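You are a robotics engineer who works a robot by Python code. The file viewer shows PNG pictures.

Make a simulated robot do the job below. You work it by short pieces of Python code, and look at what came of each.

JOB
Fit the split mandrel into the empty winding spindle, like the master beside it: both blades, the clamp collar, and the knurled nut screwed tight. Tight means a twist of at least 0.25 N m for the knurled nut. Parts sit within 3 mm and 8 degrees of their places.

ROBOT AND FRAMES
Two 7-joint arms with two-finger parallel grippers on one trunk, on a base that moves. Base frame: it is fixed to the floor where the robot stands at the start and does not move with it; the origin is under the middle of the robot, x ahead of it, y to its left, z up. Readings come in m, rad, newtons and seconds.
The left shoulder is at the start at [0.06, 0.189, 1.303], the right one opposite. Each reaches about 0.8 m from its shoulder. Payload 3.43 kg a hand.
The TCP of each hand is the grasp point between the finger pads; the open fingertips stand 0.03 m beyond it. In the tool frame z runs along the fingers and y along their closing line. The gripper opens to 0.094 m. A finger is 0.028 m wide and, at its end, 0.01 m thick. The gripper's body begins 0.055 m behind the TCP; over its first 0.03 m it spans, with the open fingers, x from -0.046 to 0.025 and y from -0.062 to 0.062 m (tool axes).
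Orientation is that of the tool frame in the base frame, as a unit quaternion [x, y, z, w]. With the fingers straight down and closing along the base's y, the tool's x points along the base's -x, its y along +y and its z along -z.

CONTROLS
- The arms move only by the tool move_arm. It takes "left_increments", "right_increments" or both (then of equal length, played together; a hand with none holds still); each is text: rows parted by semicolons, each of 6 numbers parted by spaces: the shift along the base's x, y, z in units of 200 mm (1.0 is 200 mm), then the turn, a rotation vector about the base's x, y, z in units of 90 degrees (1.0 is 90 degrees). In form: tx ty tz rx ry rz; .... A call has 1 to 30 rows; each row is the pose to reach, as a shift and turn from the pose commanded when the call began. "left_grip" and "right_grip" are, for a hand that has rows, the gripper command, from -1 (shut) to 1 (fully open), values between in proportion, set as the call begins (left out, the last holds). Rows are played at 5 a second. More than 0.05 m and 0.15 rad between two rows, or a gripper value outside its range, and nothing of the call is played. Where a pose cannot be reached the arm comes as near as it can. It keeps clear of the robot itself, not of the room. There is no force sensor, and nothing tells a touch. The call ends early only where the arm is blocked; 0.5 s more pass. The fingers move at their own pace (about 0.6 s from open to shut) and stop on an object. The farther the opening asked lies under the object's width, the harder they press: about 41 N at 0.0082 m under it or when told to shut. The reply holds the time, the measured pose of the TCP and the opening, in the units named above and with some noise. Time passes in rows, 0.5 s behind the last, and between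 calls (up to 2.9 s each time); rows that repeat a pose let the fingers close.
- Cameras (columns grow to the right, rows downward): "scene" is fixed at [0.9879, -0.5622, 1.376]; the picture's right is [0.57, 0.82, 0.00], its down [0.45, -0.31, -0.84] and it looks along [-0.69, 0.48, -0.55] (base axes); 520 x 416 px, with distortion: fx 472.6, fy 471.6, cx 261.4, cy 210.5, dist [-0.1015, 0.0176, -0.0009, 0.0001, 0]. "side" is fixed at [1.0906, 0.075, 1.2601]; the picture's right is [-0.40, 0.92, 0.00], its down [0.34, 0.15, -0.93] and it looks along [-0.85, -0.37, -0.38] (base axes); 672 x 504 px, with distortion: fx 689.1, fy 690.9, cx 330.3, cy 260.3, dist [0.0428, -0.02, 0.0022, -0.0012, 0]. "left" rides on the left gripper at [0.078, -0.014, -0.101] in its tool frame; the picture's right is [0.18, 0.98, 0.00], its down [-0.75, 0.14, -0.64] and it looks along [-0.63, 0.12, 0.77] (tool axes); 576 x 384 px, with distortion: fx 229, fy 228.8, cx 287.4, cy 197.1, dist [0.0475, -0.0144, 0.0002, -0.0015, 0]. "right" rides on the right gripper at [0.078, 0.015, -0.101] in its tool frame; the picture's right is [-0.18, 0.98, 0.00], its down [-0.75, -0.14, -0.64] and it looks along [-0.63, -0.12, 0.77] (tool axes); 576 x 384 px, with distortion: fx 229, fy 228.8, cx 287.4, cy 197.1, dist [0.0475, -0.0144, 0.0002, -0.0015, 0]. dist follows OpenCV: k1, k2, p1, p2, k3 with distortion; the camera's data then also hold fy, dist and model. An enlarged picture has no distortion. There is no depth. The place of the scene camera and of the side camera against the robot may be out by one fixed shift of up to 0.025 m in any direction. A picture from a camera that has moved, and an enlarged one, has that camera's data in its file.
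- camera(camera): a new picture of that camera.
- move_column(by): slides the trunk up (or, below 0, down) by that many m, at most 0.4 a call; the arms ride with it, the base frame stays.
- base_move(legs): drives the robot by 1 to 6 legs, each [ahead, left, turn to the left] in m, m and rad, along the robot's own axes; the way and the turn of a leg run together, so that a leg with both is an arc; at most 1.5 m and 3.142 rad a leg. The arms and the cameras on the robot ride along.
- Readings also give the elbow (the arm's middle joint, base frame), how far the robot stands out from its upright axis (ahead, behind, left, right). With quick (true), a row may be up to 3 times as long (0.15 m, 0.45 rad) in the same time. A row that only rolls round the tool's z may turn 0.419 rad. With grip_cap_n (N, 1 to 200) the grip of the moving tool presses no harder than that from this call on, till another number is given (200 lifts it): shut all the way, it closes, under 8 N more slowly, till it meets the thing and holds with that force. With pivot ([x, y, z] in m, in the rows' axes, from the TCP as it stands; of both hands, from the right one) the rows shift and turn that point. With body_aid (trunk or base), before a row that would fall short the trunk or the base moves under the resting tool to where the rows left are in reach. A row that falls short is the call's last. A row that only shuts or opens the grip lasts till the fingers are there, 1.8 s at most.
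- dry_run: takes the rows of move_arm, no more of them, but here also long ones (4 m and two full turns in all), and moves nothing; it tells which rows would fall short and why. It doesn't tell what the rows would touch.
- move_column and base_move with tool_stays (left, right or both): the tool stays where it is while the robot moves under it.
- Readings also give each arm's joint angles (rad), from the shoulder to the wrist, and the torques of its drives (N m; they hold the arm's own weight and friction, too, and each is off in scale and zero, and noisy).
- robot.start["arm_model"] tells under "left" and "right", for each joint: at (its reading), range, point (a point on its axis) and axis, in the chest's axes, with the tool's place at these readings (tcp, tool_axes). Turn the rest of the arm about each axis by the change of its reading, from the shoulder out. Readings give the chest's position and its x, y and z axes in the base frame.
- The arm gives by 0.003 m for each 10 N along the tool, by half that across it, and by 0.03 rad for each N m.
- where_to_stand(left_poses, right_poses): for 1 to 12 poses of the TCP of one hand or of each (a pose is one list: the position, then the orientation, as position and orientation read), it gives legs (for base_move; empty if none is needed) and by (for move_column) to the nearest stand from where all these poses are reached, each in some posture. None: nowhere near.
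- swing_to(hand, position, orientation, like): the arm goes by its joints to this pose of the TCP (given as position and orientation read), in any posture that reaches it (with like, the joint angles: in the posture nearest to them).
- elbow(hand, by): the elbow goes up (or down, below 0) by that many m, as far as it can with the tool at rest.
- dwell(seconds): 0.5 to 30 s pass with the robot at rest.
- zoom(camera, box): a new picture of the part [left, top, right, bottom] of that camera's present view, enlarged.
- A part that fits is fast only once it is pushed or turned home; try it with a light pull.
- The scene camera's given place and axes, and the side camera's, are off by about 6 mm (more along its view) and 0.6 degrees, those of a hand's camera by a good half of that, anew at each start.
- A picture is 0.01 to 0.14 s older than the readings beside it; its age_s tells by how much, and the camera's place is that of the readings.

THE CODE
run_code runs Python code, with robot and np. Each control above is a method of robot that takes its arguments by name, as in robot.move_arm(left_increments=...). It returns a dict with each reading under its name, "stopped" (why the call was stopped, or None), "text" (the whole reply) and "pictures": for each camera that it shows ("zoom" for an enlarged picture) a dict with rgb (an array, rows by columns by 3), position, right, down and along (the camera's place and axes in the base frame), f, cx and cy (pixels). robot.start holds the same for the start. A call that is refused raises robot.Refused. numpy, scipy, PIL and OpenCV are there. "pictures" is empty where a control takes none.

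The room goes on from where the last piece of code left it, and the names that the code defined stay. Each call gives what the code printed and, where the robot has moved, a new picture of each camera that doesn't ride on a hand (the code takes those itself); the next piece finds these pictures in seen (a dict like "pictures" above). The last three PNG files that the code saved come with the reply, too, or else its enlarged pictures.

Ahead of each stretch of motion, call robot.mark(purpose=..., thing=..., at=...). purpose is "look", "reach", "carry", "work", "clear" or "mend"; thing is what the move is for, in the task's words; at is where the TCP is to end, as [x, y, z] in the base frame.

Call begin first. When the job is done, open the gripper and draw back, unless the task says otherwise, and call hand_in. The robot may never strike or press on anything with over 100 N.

Request:
begin()

```text
The code runs in /workdir/runs/start0.
clock: 0.0
left_position: [0.3483, -0.0327, 1.0898]
left_orientation: [0.0, 1.0, 0.0, 0.0]
left_finger_gap: 0.0939
left_joint angles: [-0.653, 0.443, 0.417, 1.822, 0.002, 0.456, 0.651]
left_joint torques: [-0.19, -8.49, -5.67, -2.32, -0.05, 0.1, 0.09]
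left_elbow: [0.2279, 0.0586, 1.5219]
right_position: [0.2866, -0.3815, 1.1141]
right_orientation: [0.0, 1.0, 0.001, 0.0]
right_finger_gap: 0.0942
right_joint angles: [0.702, 0.243, 0.44, 2.086, 0.0, 0.374, -0.702]
right_joint torques: [0.85, -9.85, -6.86, -2.76, -0.05, 0.02, -0.16]
right_elbow: [0.1872, -0.295, 1.5575]
trunk travel left (down, up): [-0.875, 0.115]
robot x, y, heading: [0.0013, 0.0046, 0.0]
stands out: [0.404, 0.23, 0.279, 0.444]
chest position: [0.0008, -0.0021, 1.3027]
chest axes: [[1.0, 0.0, -0.0011], [0.0, 1.0, 0.0012], [0.0011, -0.0012, 1.0]]
at 0 s; pictures: scene, side
```

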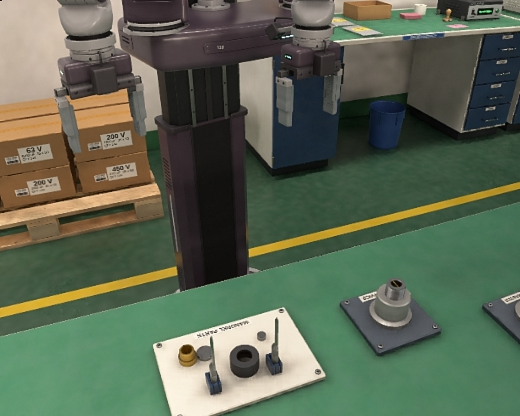

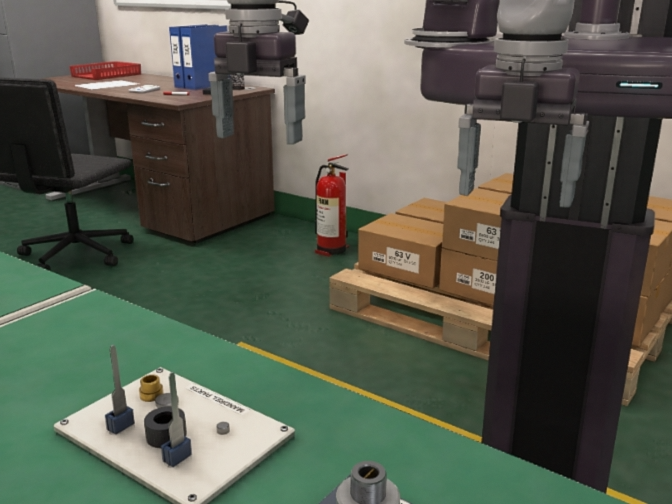

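```python
from PIL import Image
print(robot.start.keys())
for k,v in robot.start.items():
    if k not in ('pictures',): print(k, v)
def save(p,name,scale=1):
    im=Image.fromarray(p['rgb'])
    if scale!=1: im=im.resize((int(im.width*scale),int(im.height*scale)),Image.LANCZOS)
    im.save(name)
r=robot.camera(camera='left'); pl=r['pictures']['left']; save(pl,'l.png',2)
r=robot.camera(camera='right'); pr=r['pictures']['right']; save(pr,'r.png',2)
print({k:v for k,v in pl.items() if k!='rgb'})
r=robot.zoom(camera='scene',box=[150,290,330,416]); z=r['pictures']['zoom']; save(z,'z1.png'); print(z['rgb'].shape,{k:v for k,v in z.items() if k!='rgb'})
```

```text
dict_keys(['stopped', 'text', 'clock', 'left_position', 'left_orientation', 'left_finger_gap', 'left_joint angles', 'left_joint torques', 'left_elbow', 'right_position', 'right_orientation', 'right_finger_gap', 'right_joint angles', 'right_joint torques', 'right_elbow', 'trunk travel left (down, up)', 'robot x, y, heading', 'stands out', 'chest position', 'chest axes', 'pictures', 'arm_model'])
stopped None
text clock: 0.0
left_position: [0.3483, -0.0327, 1.0898]
left_orientation: [0.0, 1.0, 0.0, 0.0]
left_finger_gap: 0.0939
left_joint angles: [-0.653, 0.443, 0.417, 1.822, 0.002, 0.456, 0.651]
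left_joint torques: [-0.19, -8.49, -5.67, -2.32, -0.05, 0.1, 0.09]
left_elbow: [0.2279, 0.0586, 1.5219]
right_position: [0.2866, -0.3815, 1.1141]
right_orientation: [0.0, 1.0, 0.001, 0.0]
right_finger_gap: 0.0942
right_joint angles: [0.702, 0.243, 0.44, 2.086, 0.0, 0.374, -0.702]
right_joint torques: [0.85, -9.85, -6.86, -2.76, -0.05, 0.02, -0.16]
right_elbow: [0.1872, -0.295, 1.5575]
trunk travel left (down, up): [-0.875, 0.115]
robot x, y, heading: [0.0013, 0.0046, 0.0]
stands out: [0.404, 0.23, 0.279, 0.444]
chest position: [0.0008, -0.0021, 1.3027]
chest axes: [[1.0, 0.0, -0.0011], [0.0, 1.0, 0.0012], [0.0011, -0.0012, 1.0]]
clock 0.0
left_position [0.3483, -0.0327, 1.0898]
left_orientation [0.0, 1.0, 0.0, 0.0]
left_finger_gap 0.0939
left_joint angles [-0.653, 0.443, 0.417, 1.822, 0.002, 0.456, 0.651]
left_joint torques [-0.19, -8.49, -5.67, -2.32, -0.05, 0.1, 0.09]
left_elbow [0.2279, 0.0586, 1.5219]
right_position [0.2866, -0.3815, 1.1141]
right_orientation [0.0, 1.0, 0.001, 0.0]
right_finger_gap 0.0942
right_joint angles [0.702, 0.243, 0.44, 2.086, 0.0, 0.374, -0.702]
right_joint torques [0.85, -9.85, -6.86, -2.76, -0.05, 0.02, -0.16]
right_elbow [0.1872, -0.295, 1.5575]
trunk travel left (down, up) [-0.875, 0.115]
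robot x, y, heading [0.0013, 0.0046, 0.0]
stands out [0.404, 0.23, 0.279, 0.444]
chest position [0.0008, -0.0021, 1.3027]
chest axes [[1.0, 0.0, -0.0011], [0.0, 1.0, 0.0012], [0.0011, -0.0012, 1.0]]
arm_model {'left': {'at': [-0.65206, 0.44401, 0.41644, 1.82265, 0.0014, 0.45623, 0.65048], 'range': [[-2.25147, 2.25147], [-0.31416, 2.70526], [-0.45379, 1.65806], [0.03491, 2.56563], [-2.86234, 2.86234], [-2.00713, 0.95993], [-3.00197, 3.00197]], 'point': [[0.0587, 0.1903, -0.0998], [0.0586, 0.1905, 0.0002], [0.1126, 0.1493, 0.1437], [0.2262, 0.0626, 0.2212], [0.2814, 0.0204, 0.159], [0.3463, -0.0292, -0.0058], [0.3465, -0.0294, -0.0758]], 'axis': [[-0.0011, 0.0012, 1.0], [0.6068, 0.7949, -0.0003], [0.6068, 0.7949, -0.0003], [0.6068, 0.7949, -0.0003], [-0.3528, 0.2697, 0.896], [0.6057, 0.7957, -0.001], [-0.0026, 0.0032, 1.0]], 'slides': [False, False, False, False, False, False, False], 'tcp': [0.3469, -0.0298, -0.2108], 'tool_axes': [[-1.0, 0.0002, -0.0026], [0.0002, 1.0, -0.0032], [0.0026, -0.0032, -1.0]]}, 'right': {'at': [0.70232, 0.2426, 0.4407, 2.08497, -0.00052, 0.37315, -0.7018], 'range': [[-2.25147, 2.25147], [-0.31416, 2.70526], [-0.45379, 1.65806], [0.03491, 2.56563], [-2.86234, 2.86234], [-2.00713, 0.95993], [-3.00197, 3.00197]], 'point': [[0.0587, -0.1873, -0.0993], [0.0586, -0.1872, 0.0007], [0.0875, -0.2116, 0.1549], [0.1845, -0.2936, 0.2563], [0.2333, -0.335, 0.1885], [0.2847, -0.3785, 0.0173], [0.2848, -0.3786, -0.0527]], 'axis': [[0.0011, -0.0012, -1.0], [0.6459, 0.7634, -0.0003], [0.6459, 0.7634, -0.0003], [0.6459, 0.7634, -0.0003], [0.2795, -0.2368, -0.9305], [0.6455, 0.7638, -0.0005], [0.0012, -0.0016, -1.0]], 'slides': [False, False, False, False, False, False, False], 'tcp': [0.2849, -0.3788, -0.1877], 'tool_axes': [[-1.0, -0.0002, -0.0012], [-0.0002,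 1.0, -0.0016], [0.0012, -0.0016, -1.0]]}}
{'position': array([ 0.2713, -0.0479,  1.1905]), 'right': array([-0.1838,  0.983 , -0.0018]), 'down': array([0.7526, 0.1419, 0.643 ]), 'along': array([ 0.6324,  0.1168, -0.7658]), 'f': 229.0, 'cx': 287.4, 'cy': 197.1, 'fy': 228.8, 'dist': array([ 0.0475, -0.0144,  0.0002, -0.0015,  0.    ]), 'model': 'radial', 'age_s': 0.042}
(417, 520, 3) {'position': array([ 0.9879, -0.5622,  1.376 ]), 'right': array([0.568, 0.823, 0.   ]), 'down': array([ 0.4491, -0.31  , -0.838 ]), 'along': array([-0.6897,  0.476 , -0.5457]), 'f': 1331.7, 'cx': 322.3, 'cy': -202.1, 'age_s': 0.043}
at 0 s; pictures: l.png, r.png, z1.png
```

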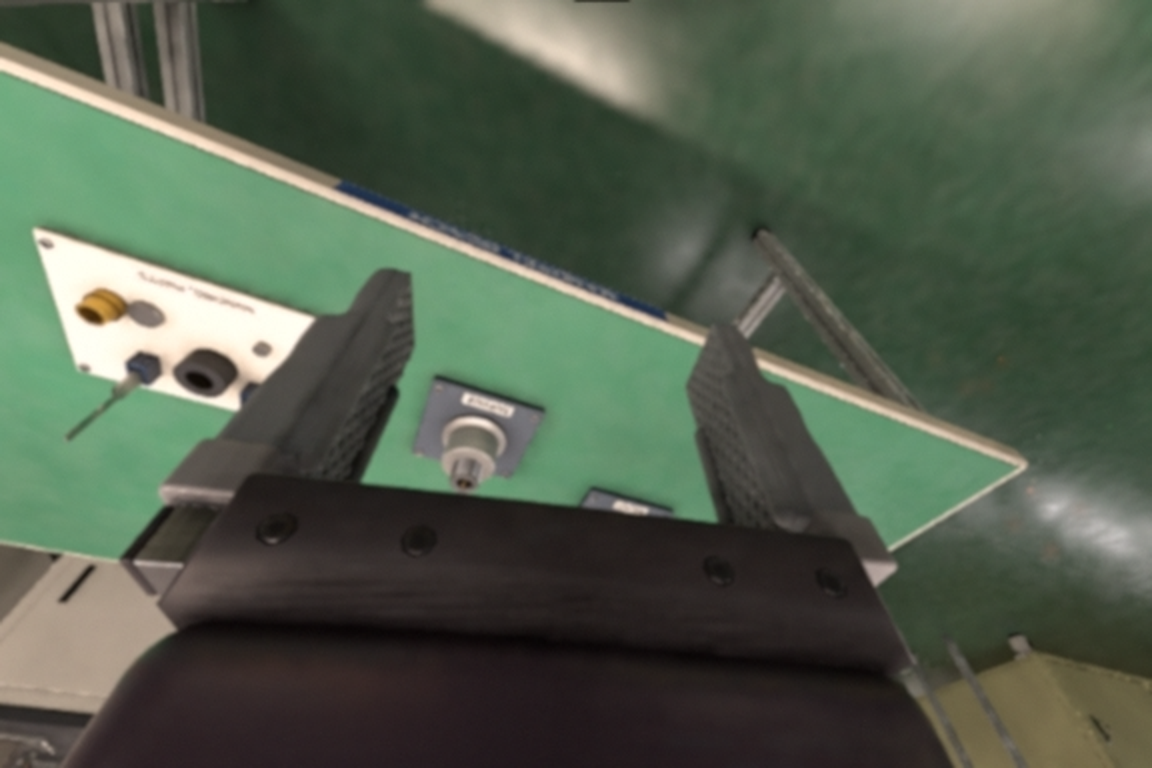

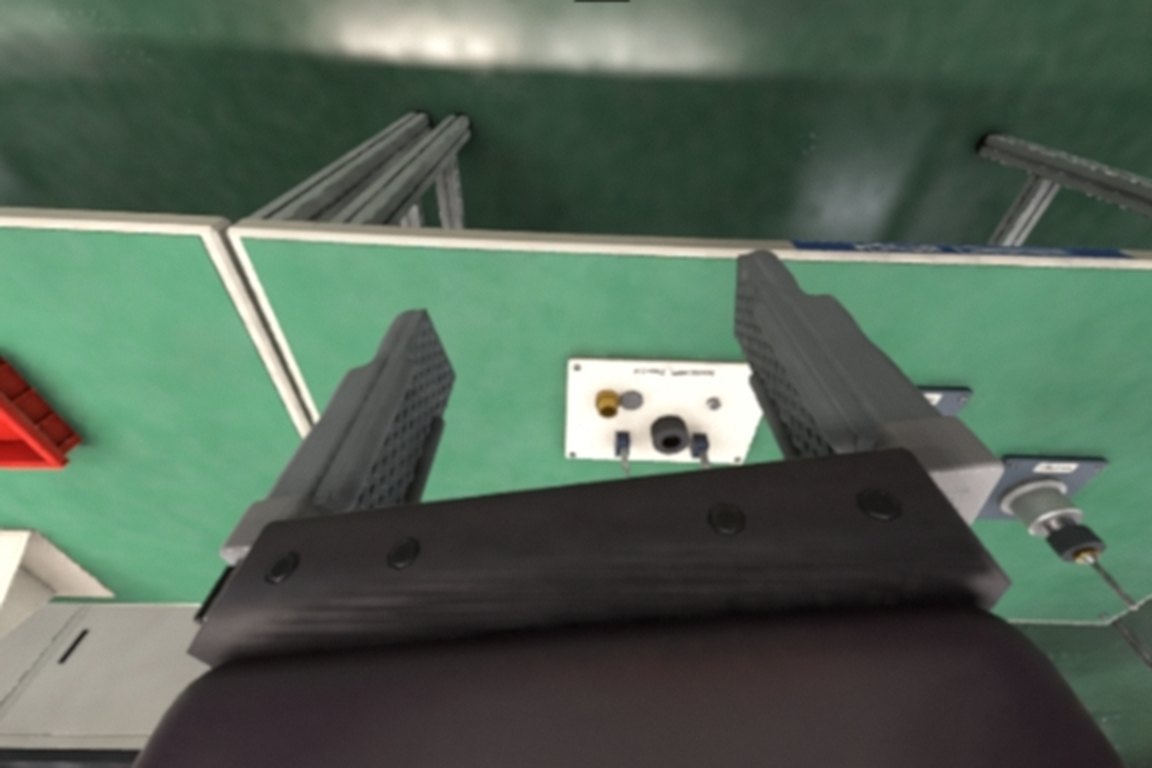

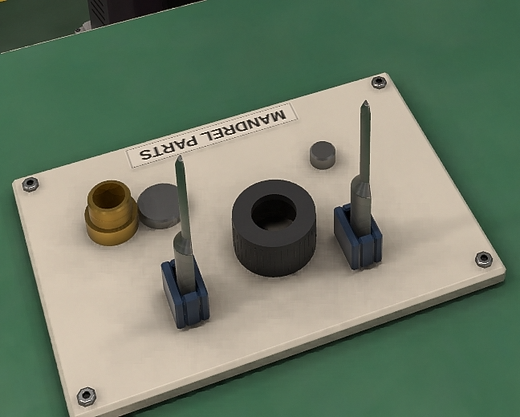

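```python
def Z(cam,box,name=None,scale=2):
    r=robot.zoom(camera=cam,box=box); z=r['pictures']['zoom']
    if name: save(z,name,scale)
    return z
z_sp=Z('scene',[350,265,437,335],'z1.png')
z_sp2=Z('side',[315,420,427,504],'z2.png',1.5)
z_m=Z('right',[480,220,576,340],'z3.png',2)
for z in (z_sp,z_sp2,z_m): print(z['rgb'].shape,{k:v for k,v in z.items() if k!='rgb'})
```

```text
(417, 520, 3) {'position': array([ 0.9879, -0.5622,  1.376 ]), 'right': array([0.568, 0.823, 0.   ]), 'down': array([ 0.4491, -0.31  , -0.838 ]), 'along': array([-0.6897,  0.476 , -0.5457]), 'f': 2713.0, 'cx': -510.8, 'cy': -315.5, 'age_s': 0.043}
(506, 672, 3) {'position': array([1.0906, 0.075 , 1.2601]), 'right': array([-0.4003,  0.9164,  0.    ]), 'down': array([ 0.3447,  0.1506, -0.9266]), 'along': array([-0.8491, -0.3709, -0.3761]), 'f': 4149.4, 'cx': 91.3, 'cy': -951.1, 'age_s': 0.013}
(384, 576, 3) {'position': array([ 0.2095, -0.3676,  1.2139]), 'right': array([1.841e-01, 9.829e-01, 6.000e-04]), 'down': array([ 0.7534, -0.1415,  0.6421]), 'along': array([ 0.6313, -0.1178, -0.7665]), 'f': 754.2, 'cx': -374.2, 'cy': -72.7, 'age_s': 0.014}
at 0 s; pictures: z1.png, z2.png, z3.png
```

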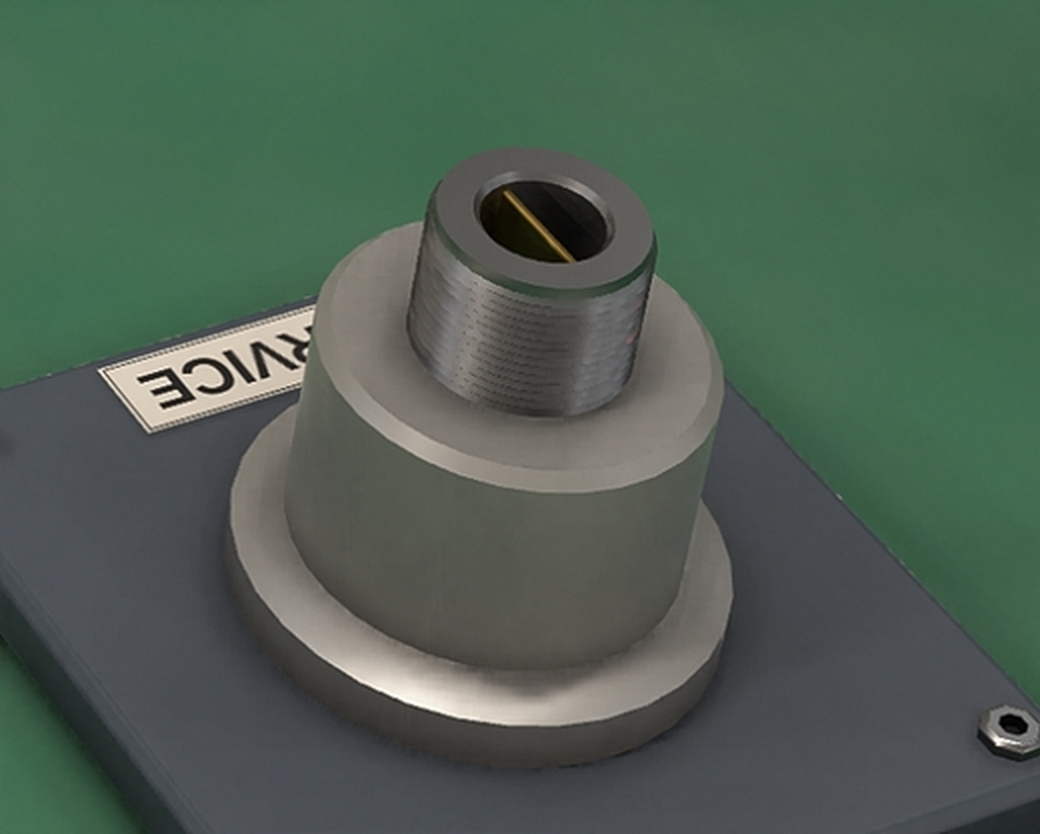

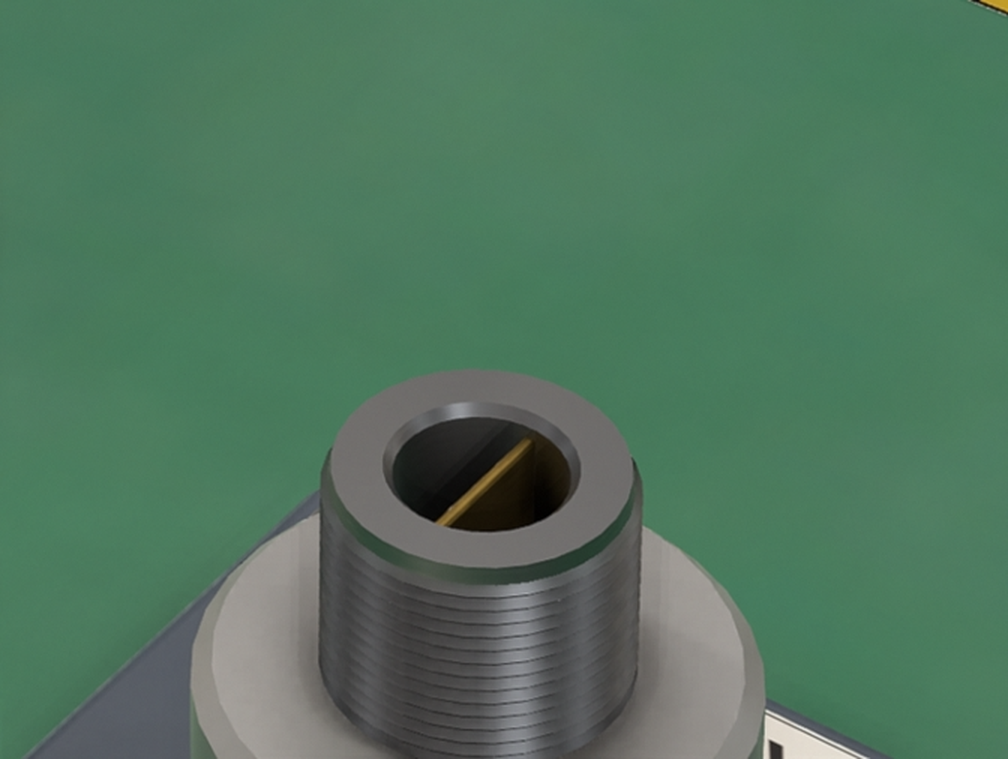

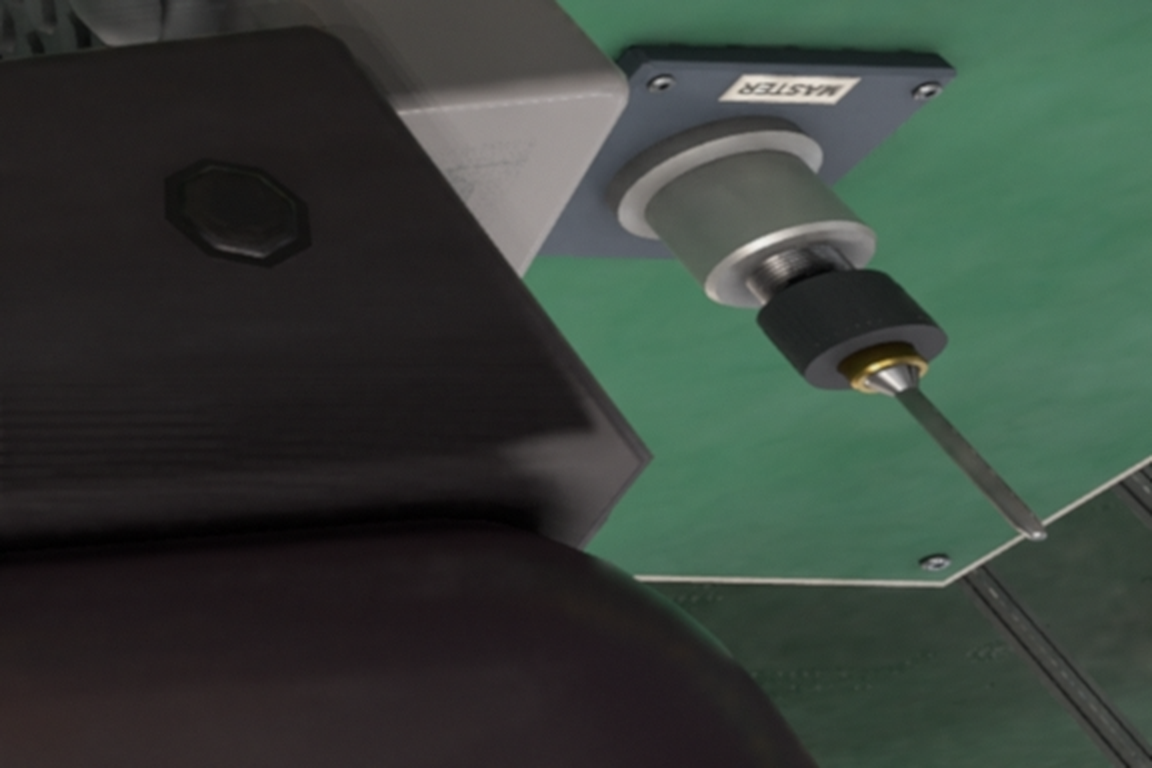

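```python
z_a=Z('scene',[168,328,255,398],'z1.png')
z_b=Z('scene',[222,320,309,390],'z2.png')
z_c=Z('side',[90,335,240,475],'z3.png',2)
for z in (z_a,z_b,z_c): print(z['rgb'].shape,{k:v for k,v in z.items() if k!='rgb'})
```

```text
(417, 520, 3) {'position': array([ 0.9879, -0.5622,  1.376 ]), 'right': array([0.568, 0.823, 0.   ]), 'down': array([ 0.4491, -0.31  , -0.838 ]), 'along': array([-0.6897,  0.476 , -0.5457]), 'f': 2687.8, 'cx': 549.6, 'cy': -674.6, 'age_s': 0.043}
(417, 520, 3) {'position': array([ 0.9879, -0.5622,  1.376 ]), 'right': array([0.568, 0.823, 0.   ]), 'down': array([ 0.4491, -0.31  , -0.838 ]), 'along': array([-0.6897,  0.476 , -0.5457]), 'f': 2719.4, 'cx': 235.8, 'cy': -635.3, 'age_s': 0.043}
(506, 672, 3) {'position': array([1.0906, 0.075 , 1.2601]), 'right': array([-0.4003,  0.9164,  0.    ]), 'down': array([ 0.3447,  0.1506, -0.9266]), 'along': array([-0.8491, -0.3709, -0.3761]), 'f': 2509.4, 'cx': 933.7, 'cy': -268.8, 'age_s': 0.013}
at 0 s; pictures: z1.png, z2.png, z3.png
```

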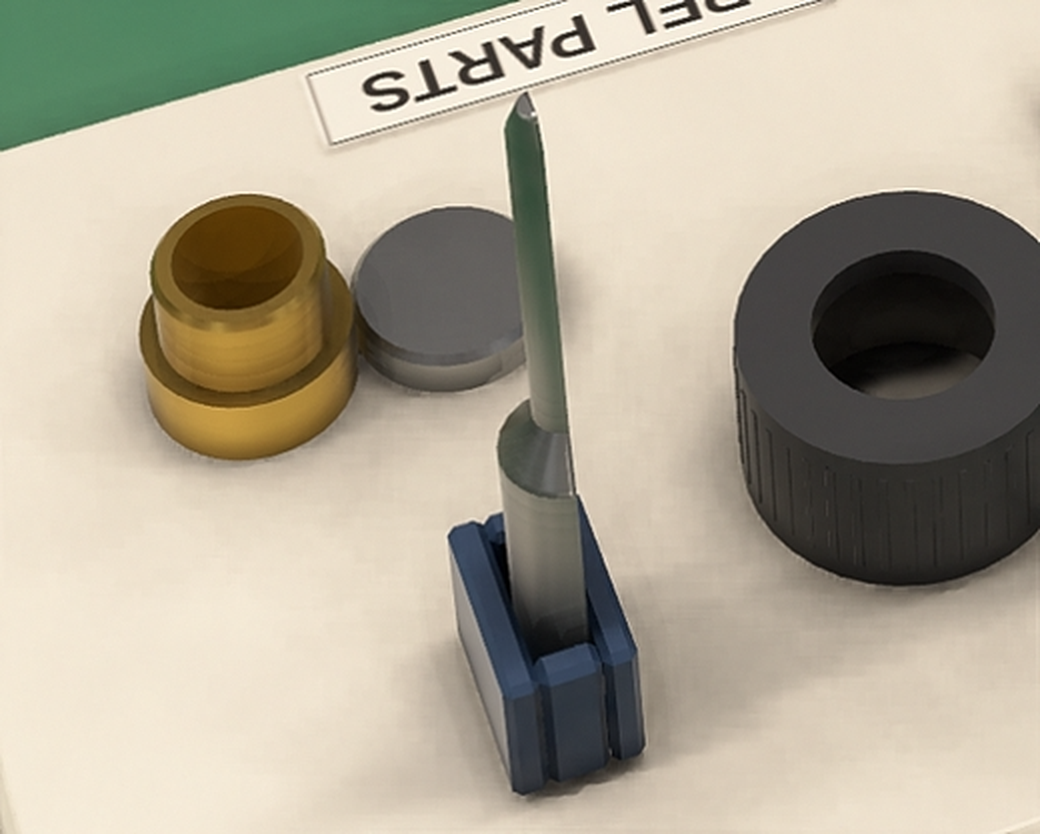

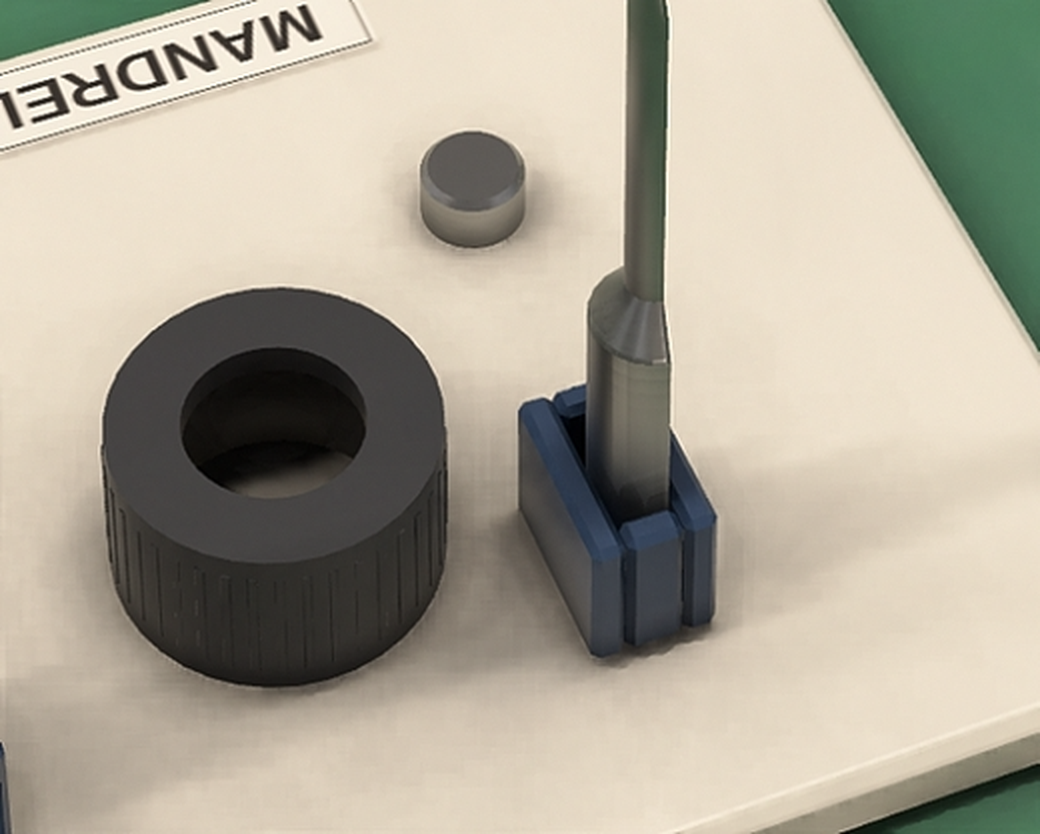

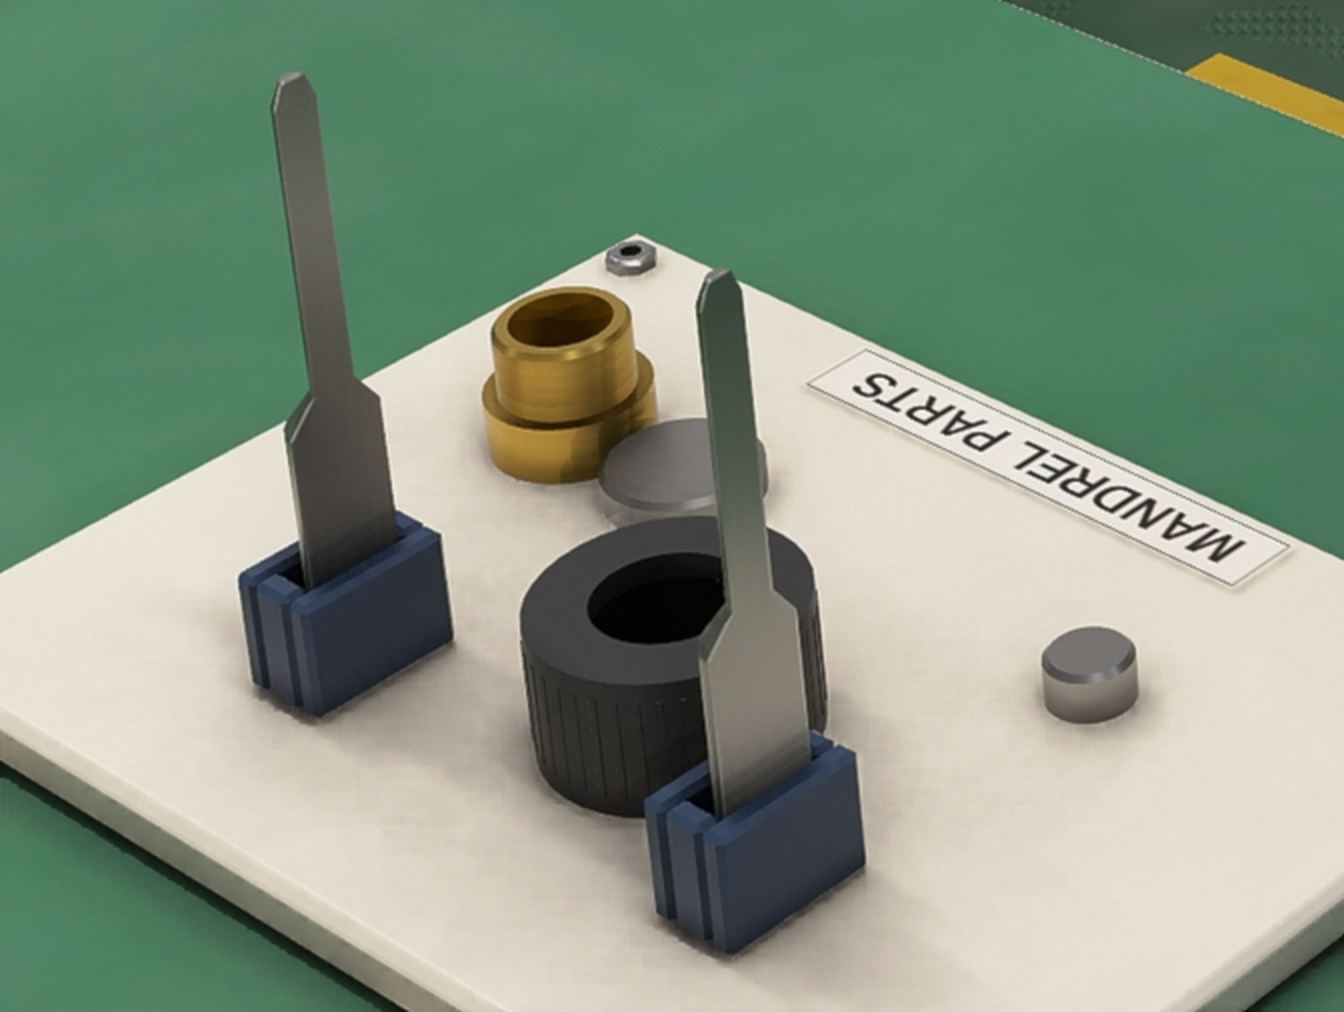

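```python
import cv2
from scipy.spatial.transform import Rotation as Rot
from scipy.optimize import least_squares
np.set_printoptions(precision=4,suppress=True,linewidth=150)
def camR(p):
    R=np.array([p['right'],p['down'],p['along']],float)
    U,S,Vt=np.linalg.svd(R); return U@Vt
def ray(p,uv,s=1):
    u=(uv[0]+0.5)/s-0.5; v=(uv[1]+0.5)/s-0.5
    fy=p.get('fy',p['f'])
    if 'dist' in p and p['dist'] is not None:
        K=np.array([[p['f'],0,p['cx']],[0,fy,p['cy']],[0,0,1]])
        x,y=cv2.undistortPoints(np.array([[[u,v]]],float),K,np.array(p['dist'],float))[0,0]
    else: x,y=(u-p['cx'])/p['f'],(v-p['cy'])/fy
    d=camR(p).T@np.array([x,y,1]); return np.array(p['position'],float),d/np.linalg.norm(d)
def tri(rays):
    A=np.zeros((3,3));b=np.zeros(3)
    for o,d in rays:
        M=np.eye(3)-np.outer(d,d);A+=M;b+=M@o
    X=np.linalg.solve(A,b)
    return X,[round(float(np.linalg.norm(np.cross(X-o,d))),4) for o,d in rays]
print('spindle top',tri([ray(z_sp,(544,218),2),ray(z_sp2,(482,467),1.5)]))
print('collar top',tri([ray(z_a,(238,257),2),ray(z_c,(561,319),2)]))
print('nut top',tri([ray(z_b,(274,423),2),ray(z_c,(668,598),2)]))
print('bladeA tip',tri([ray(z_a,(530,104),2),ray(z_c,(291,76),2)]))
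print('peg small',tri([ray(z_b,(472,167),2),ray(z_c,(1089,652),2)]))
print('peg big',tri([ray(z_a,(452,280),2),ray(z_c,(683,462),2)]))
print('spindle top with left',tri([ray(z_sp,(544,218),2),ray(z_sp2,(482,467),1.5),ray(pl,(464,483),2)]))
print('collar with hands',tri([ray(pl,(90,312),2),ray(pr,(608,409),2)]))
```

```text
spindle top (array([ 0.6573, -0.0806,  0.8868]), [0.0011, 0.0011])
collar top (array([ 0.5455, -0.3902,  0.8338]), [0.0016, 0.0016])
nut top (array([ 0.6037, -0.3272,  0.8357]), [0.0017, 0.0017])
bladeA tip (array([ 0.6093, -0.3786,  0.9129]), [0.0013, 0.0013])
peg small (array([ 0.5731, -0.2764,  0.8212]), [0.0015, 0.0015])
peg big (array([ 0.5518, -0.364 ,  0.8179]), [0.0015, 0.0015])
spindle top with left (array([ 0.6581, -0.0852,  0.8884]), [0.0025, 0.0052, 0.0067])
collar with hands (array([ 0.5308, -0.3927,  0.8574]), [0.0018, 0.0018])
at 0 s; pictures: none, as the robot has not moved
```

```python
from PIL import ImageDraw
SIZE={'scene':(520,416),'side':(672,504),'left':(576,384),'right':(576,384)}
def ZC(cam,u,v,k=6):
    W,H=SIZE[cam]; w=int(np.ceil(W/k)); h=int(np.ceil(H/k))
    l=int(np.clip(round(u-w/2),0,W-w)); t=int(np.clip(round(v-h/2),0,H-h))
    r=robot.zoom(camera=cam,box=[l,t,l+w,t+h]); z=r['pictures']['zoom']; z['cam']=cam
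    z['read']={k:v for k,v in r.items() if k not in('pictures','text')}
    return z
def pdir(p,d):
    c=camR(p)@d; x,y=c[0]/c[2],c[1]/c[2]
    if p.get('dist') is not None:
        k1,k2,p1,p2,k3=p['dist']; r2=x*x+y*y; g=1+k1*r2+k2*r2*r2+k3*r2**3
        x,y=x*g+2*p1*x*y+p2*(r2+2*x*x), y*g+p1*(r2+2*y*y)+2*p2*x*y
    return np.array([p['f']*x+p['cx'],p.get('fy',p['f'])*y+p['cy']])
def sheet(items,name,half=40,sc=4,cols=4):
    # items: (label, zoom, uv centre)
    n=len(items); rows=(n+cols-1)//cols; S=2*half*sc
    out=Image.new('RGB',(cols*S,rows*S))
    for i,(lab,z,uv) in enumerate(items):
        u0,v0=int(round(uv[0]))-half,int(round(uv[1]))-half
        im=Image.fromarray(z['rgb']).crop((u0,v0,u0+2*half,v0+2*half)).resize((S,S),Image.BICUBIC)
        d=ImageDraw.Draw(im)
        x=(uv[0]-u0+0.5)*sc; y=(uv[1]-v0+0.5)*sc
        d.line([x-12,y,x-3,y],fill=(255,0,0));d.line([x+3,y,x+12,y],fill=(255,0,0));d.line([x,y-12,x,y-3],fill=(255,0,0));d.line([x,y+3,x,y+12],fill=(255,0,0))
        d.text((3,3),f'{i} {lab}',fill=(255,0,255))
        out.paste(im,((i%cols)*S,(i//cols)*S))
    out.save(name)
full={'scene':robot.camera(camera='scene')['pictures']['scene'],'side':robot.camera(camera='side')['pictures']['side'],'left':pl,'right':pr}
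# T1: near robot,-y ; T2: near robot,+y ; T3: far,+y ; T4: far,-y
guess={'scene':{'T1':(160,346),'T2':(282,312),'T3':(319,372),'S1':(346,303),'S3':(435,331),'S4':(381,347),'M1':(490,306)},
'side':{'T1':(160,370),'T2':(285,429),'T3':(192,497),'T4':(64,422)},
'left':{'T1':(23,122),'T4':(42,184),'S1':(220,193),'S2':(267,207),'S4':(210,226),'M1':(298,249)},
'right':{'T1':(288,184),'T4':(286,228),'T3':(369,230),'S2':(479,197),'M1':(507,233),'M2':(547,233)}}
items=[]
for cam,g in guess.items():
    for n,uv in g.items():
        z=ZC(cam,*uv); d=ray(full[cam],uv)[1]; items.append((cam+' '+n,z,pdir(z,d)))
sheet(items,'s.png',half=32,sc=3,cols=6)
print(items[0][1]['read'].keys())
```

```text
dict_keys(['stopped', '5.67 times; it has an f, cx and cy of its own'])
at 0 s; pictures: s.png
```

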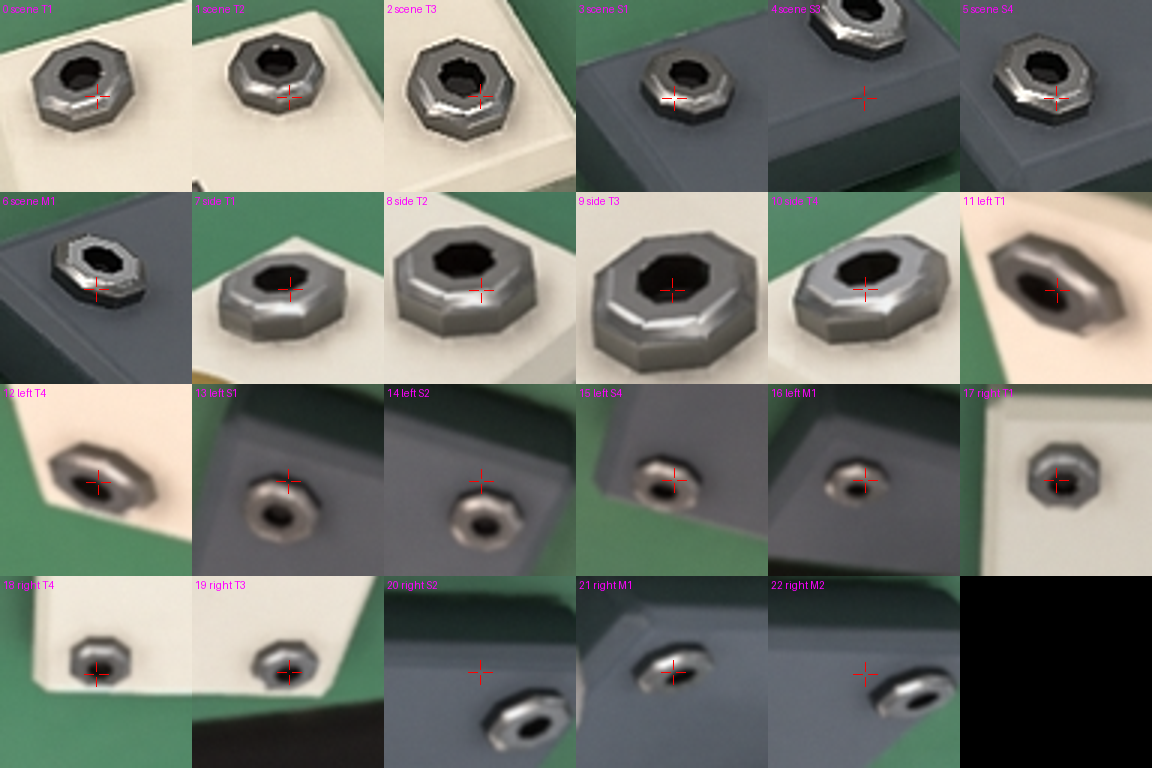

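```python
def unsheet(items,i,xy,half=32,sc=3,cols=6):
    S=2*half*sc; lab,z,uv=items[i]
    u0,v0=int(round(uv[0]))-half,int(round(uv[1]))-half
    return np.array([u0+(xy[0]-(i%cols)*S+0.5)/sc-0.5, v0+(xy[1]-(i//cols)*S+0.5)/sc-0.5])
pts=[(82,73),(277,62),(462,77),(689,74),(860,10),(1047,68),(102,259),(280,278),(464,260),(673,278),(868,269),(1043,291),(93,487),(278,515),(485,526),(662,491),(853,487),(1063,483),(98,671),(289,672),(534,727),(680,674),(922,698)]
OBS=[]  # (cam, name, pic, uv)
for i,xy in enumerate(pts):
    cam,n=items[i][0].split(); OBS.append((cam,n,items[i][1],unsheet(items,i,xy)))
for n in ['T1','T2','T3','T4','S1','S2','S4','M1']:
    for grp in (('scene','side'),('left','right')):
        rs=[ray(o[2],o[3]) for o in OBS if o[1]==n and o[0] in grp]
        if len(rs)>1: print(n,grp,tri(rs))
f1=Z('scene',[55,85,150,161],'z1.png',2)
f2=Z('scene',[265,62,352,132],'z2.png',2)
f3=Z('side',[200,65,312,149],'z3.png',1.5)
f4=Z('side',[450,105,598,216])
```

```text
T1 ('scene', 'side') (array([ 0.4974, -0.4146,  0.814 ]), [0.0015, 0.0015])
T1 ('left', 'right') (array([ 0.487 , -0.4172,  0.8391]), [0.0018, 0.0018])
T2 ('scene', 'side') (array([ 0.5457, -0.2175,  0.817 ]), [0.0013, 0.0013])
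T3 ('scene', 'side') (array([ 0.6739, -0.2472,  0.817 ]), [0.002, 0.002])
T4 ('left', 'right') (array([ 0.6143, -0.4463,  0.8385]), [0.0009, 0.0009])
S2 ('left', 'right') (array([ 0.5938, -0.0301,  0.8476]), [0.0006, 0.0006])
M1 ('left', 'right') (array([0.7101, 0.0577, 0.8496]), [0.0004, 0.0004])
at 0 s; pictures: z1.png, z2.png, z3.png
```

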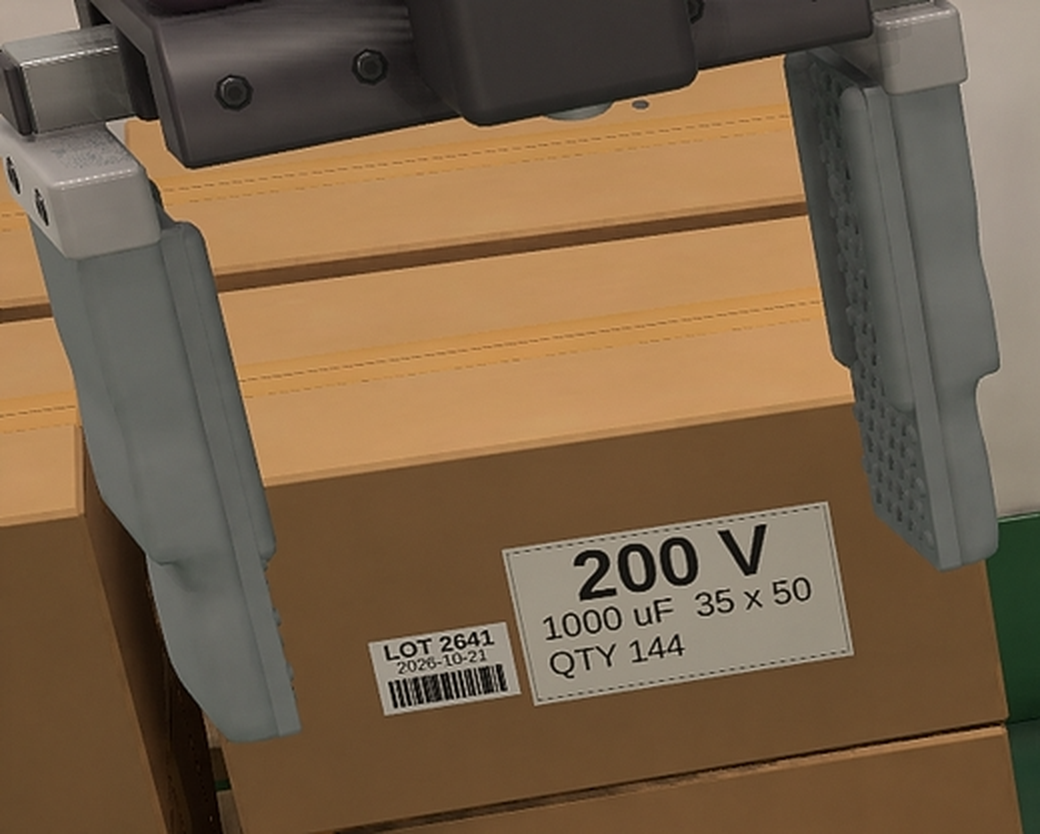

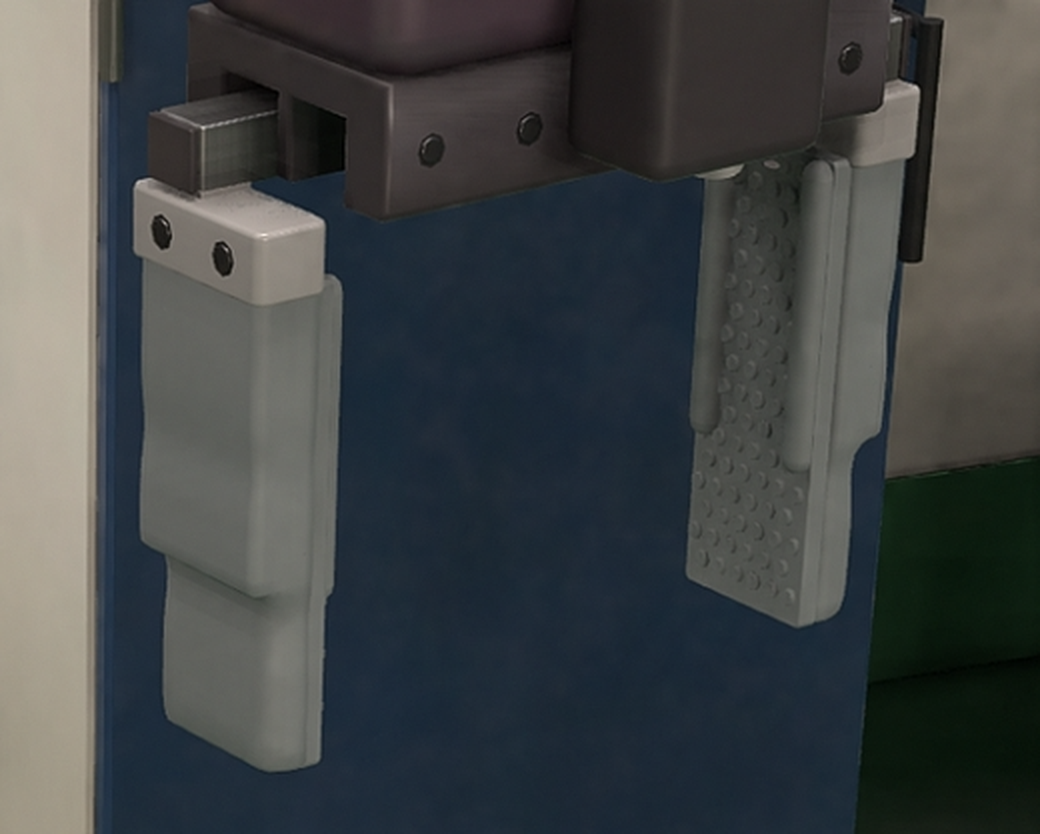

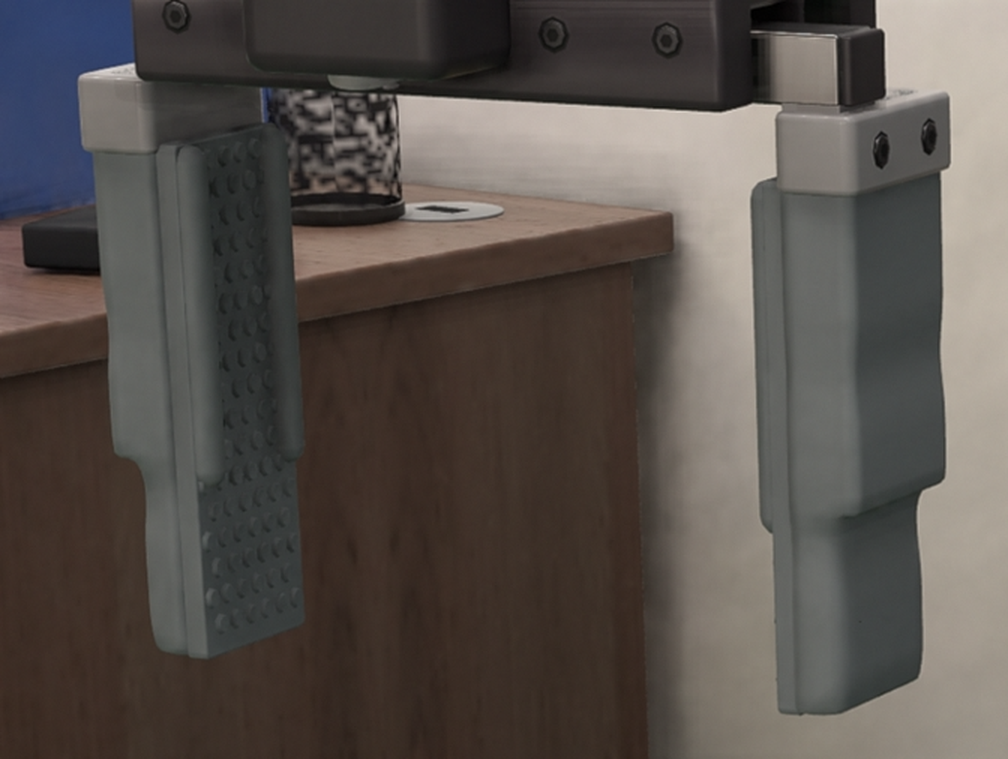

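```python
save(f4,'z1.png',1.5)
g1=Z('right',[165,145,261,209],'z2.png',1.5)
g2=Z('right',[345,115,441,179],'z3.png',1.5)
r=robot.camera(camera='right'); print(r['text']); print({k:v for k,v in r['pictures']['right'].items() if k!='rgb'})
r=robot.camera(camera='right'); print({k:v for k,v in r['pictures']['right'].items() if k!='rgb'})
```

```text
taken
{'position': array([ 0.2095, -0.3676,  1.2139]), 'right': array([0.1841, 0.9829, 0.0006]), 'down': array([ 0.7534, -0.1415,  0.6421]), 'along': array([ 0.6313, -0.1178, -0.7665]), 'f': 229.0, 'cx': 287.4, 'cy': 197.1, 'fy': 228.8, 'dist': array([ 0.0475, -0.0144,  0.0002, -0.0015,  0.    ]), 'model': 'radial', 'age_s': 0.014}
{'position': array([ 0.2095, -0.3676,  1.2139]), 'right': array([0.1841, 0.9829, 0.0006]), 'down': array([ 0.7534, -0.1415,  0.6421]), 'along': array([ 0.6313, -0.1178, -0.7665]), 'f': 229.0, 'cx': 287.4, 'cy': 197.1, 'fy': 228.8, 'dist': array([ 0.0475, -0.0144,  0.0002, -0.0015,  0.    ]), 'model': 'radial', 'age_s': 0.014}
at 0 s; pictures: z1.png, z2.png, z3.png
```

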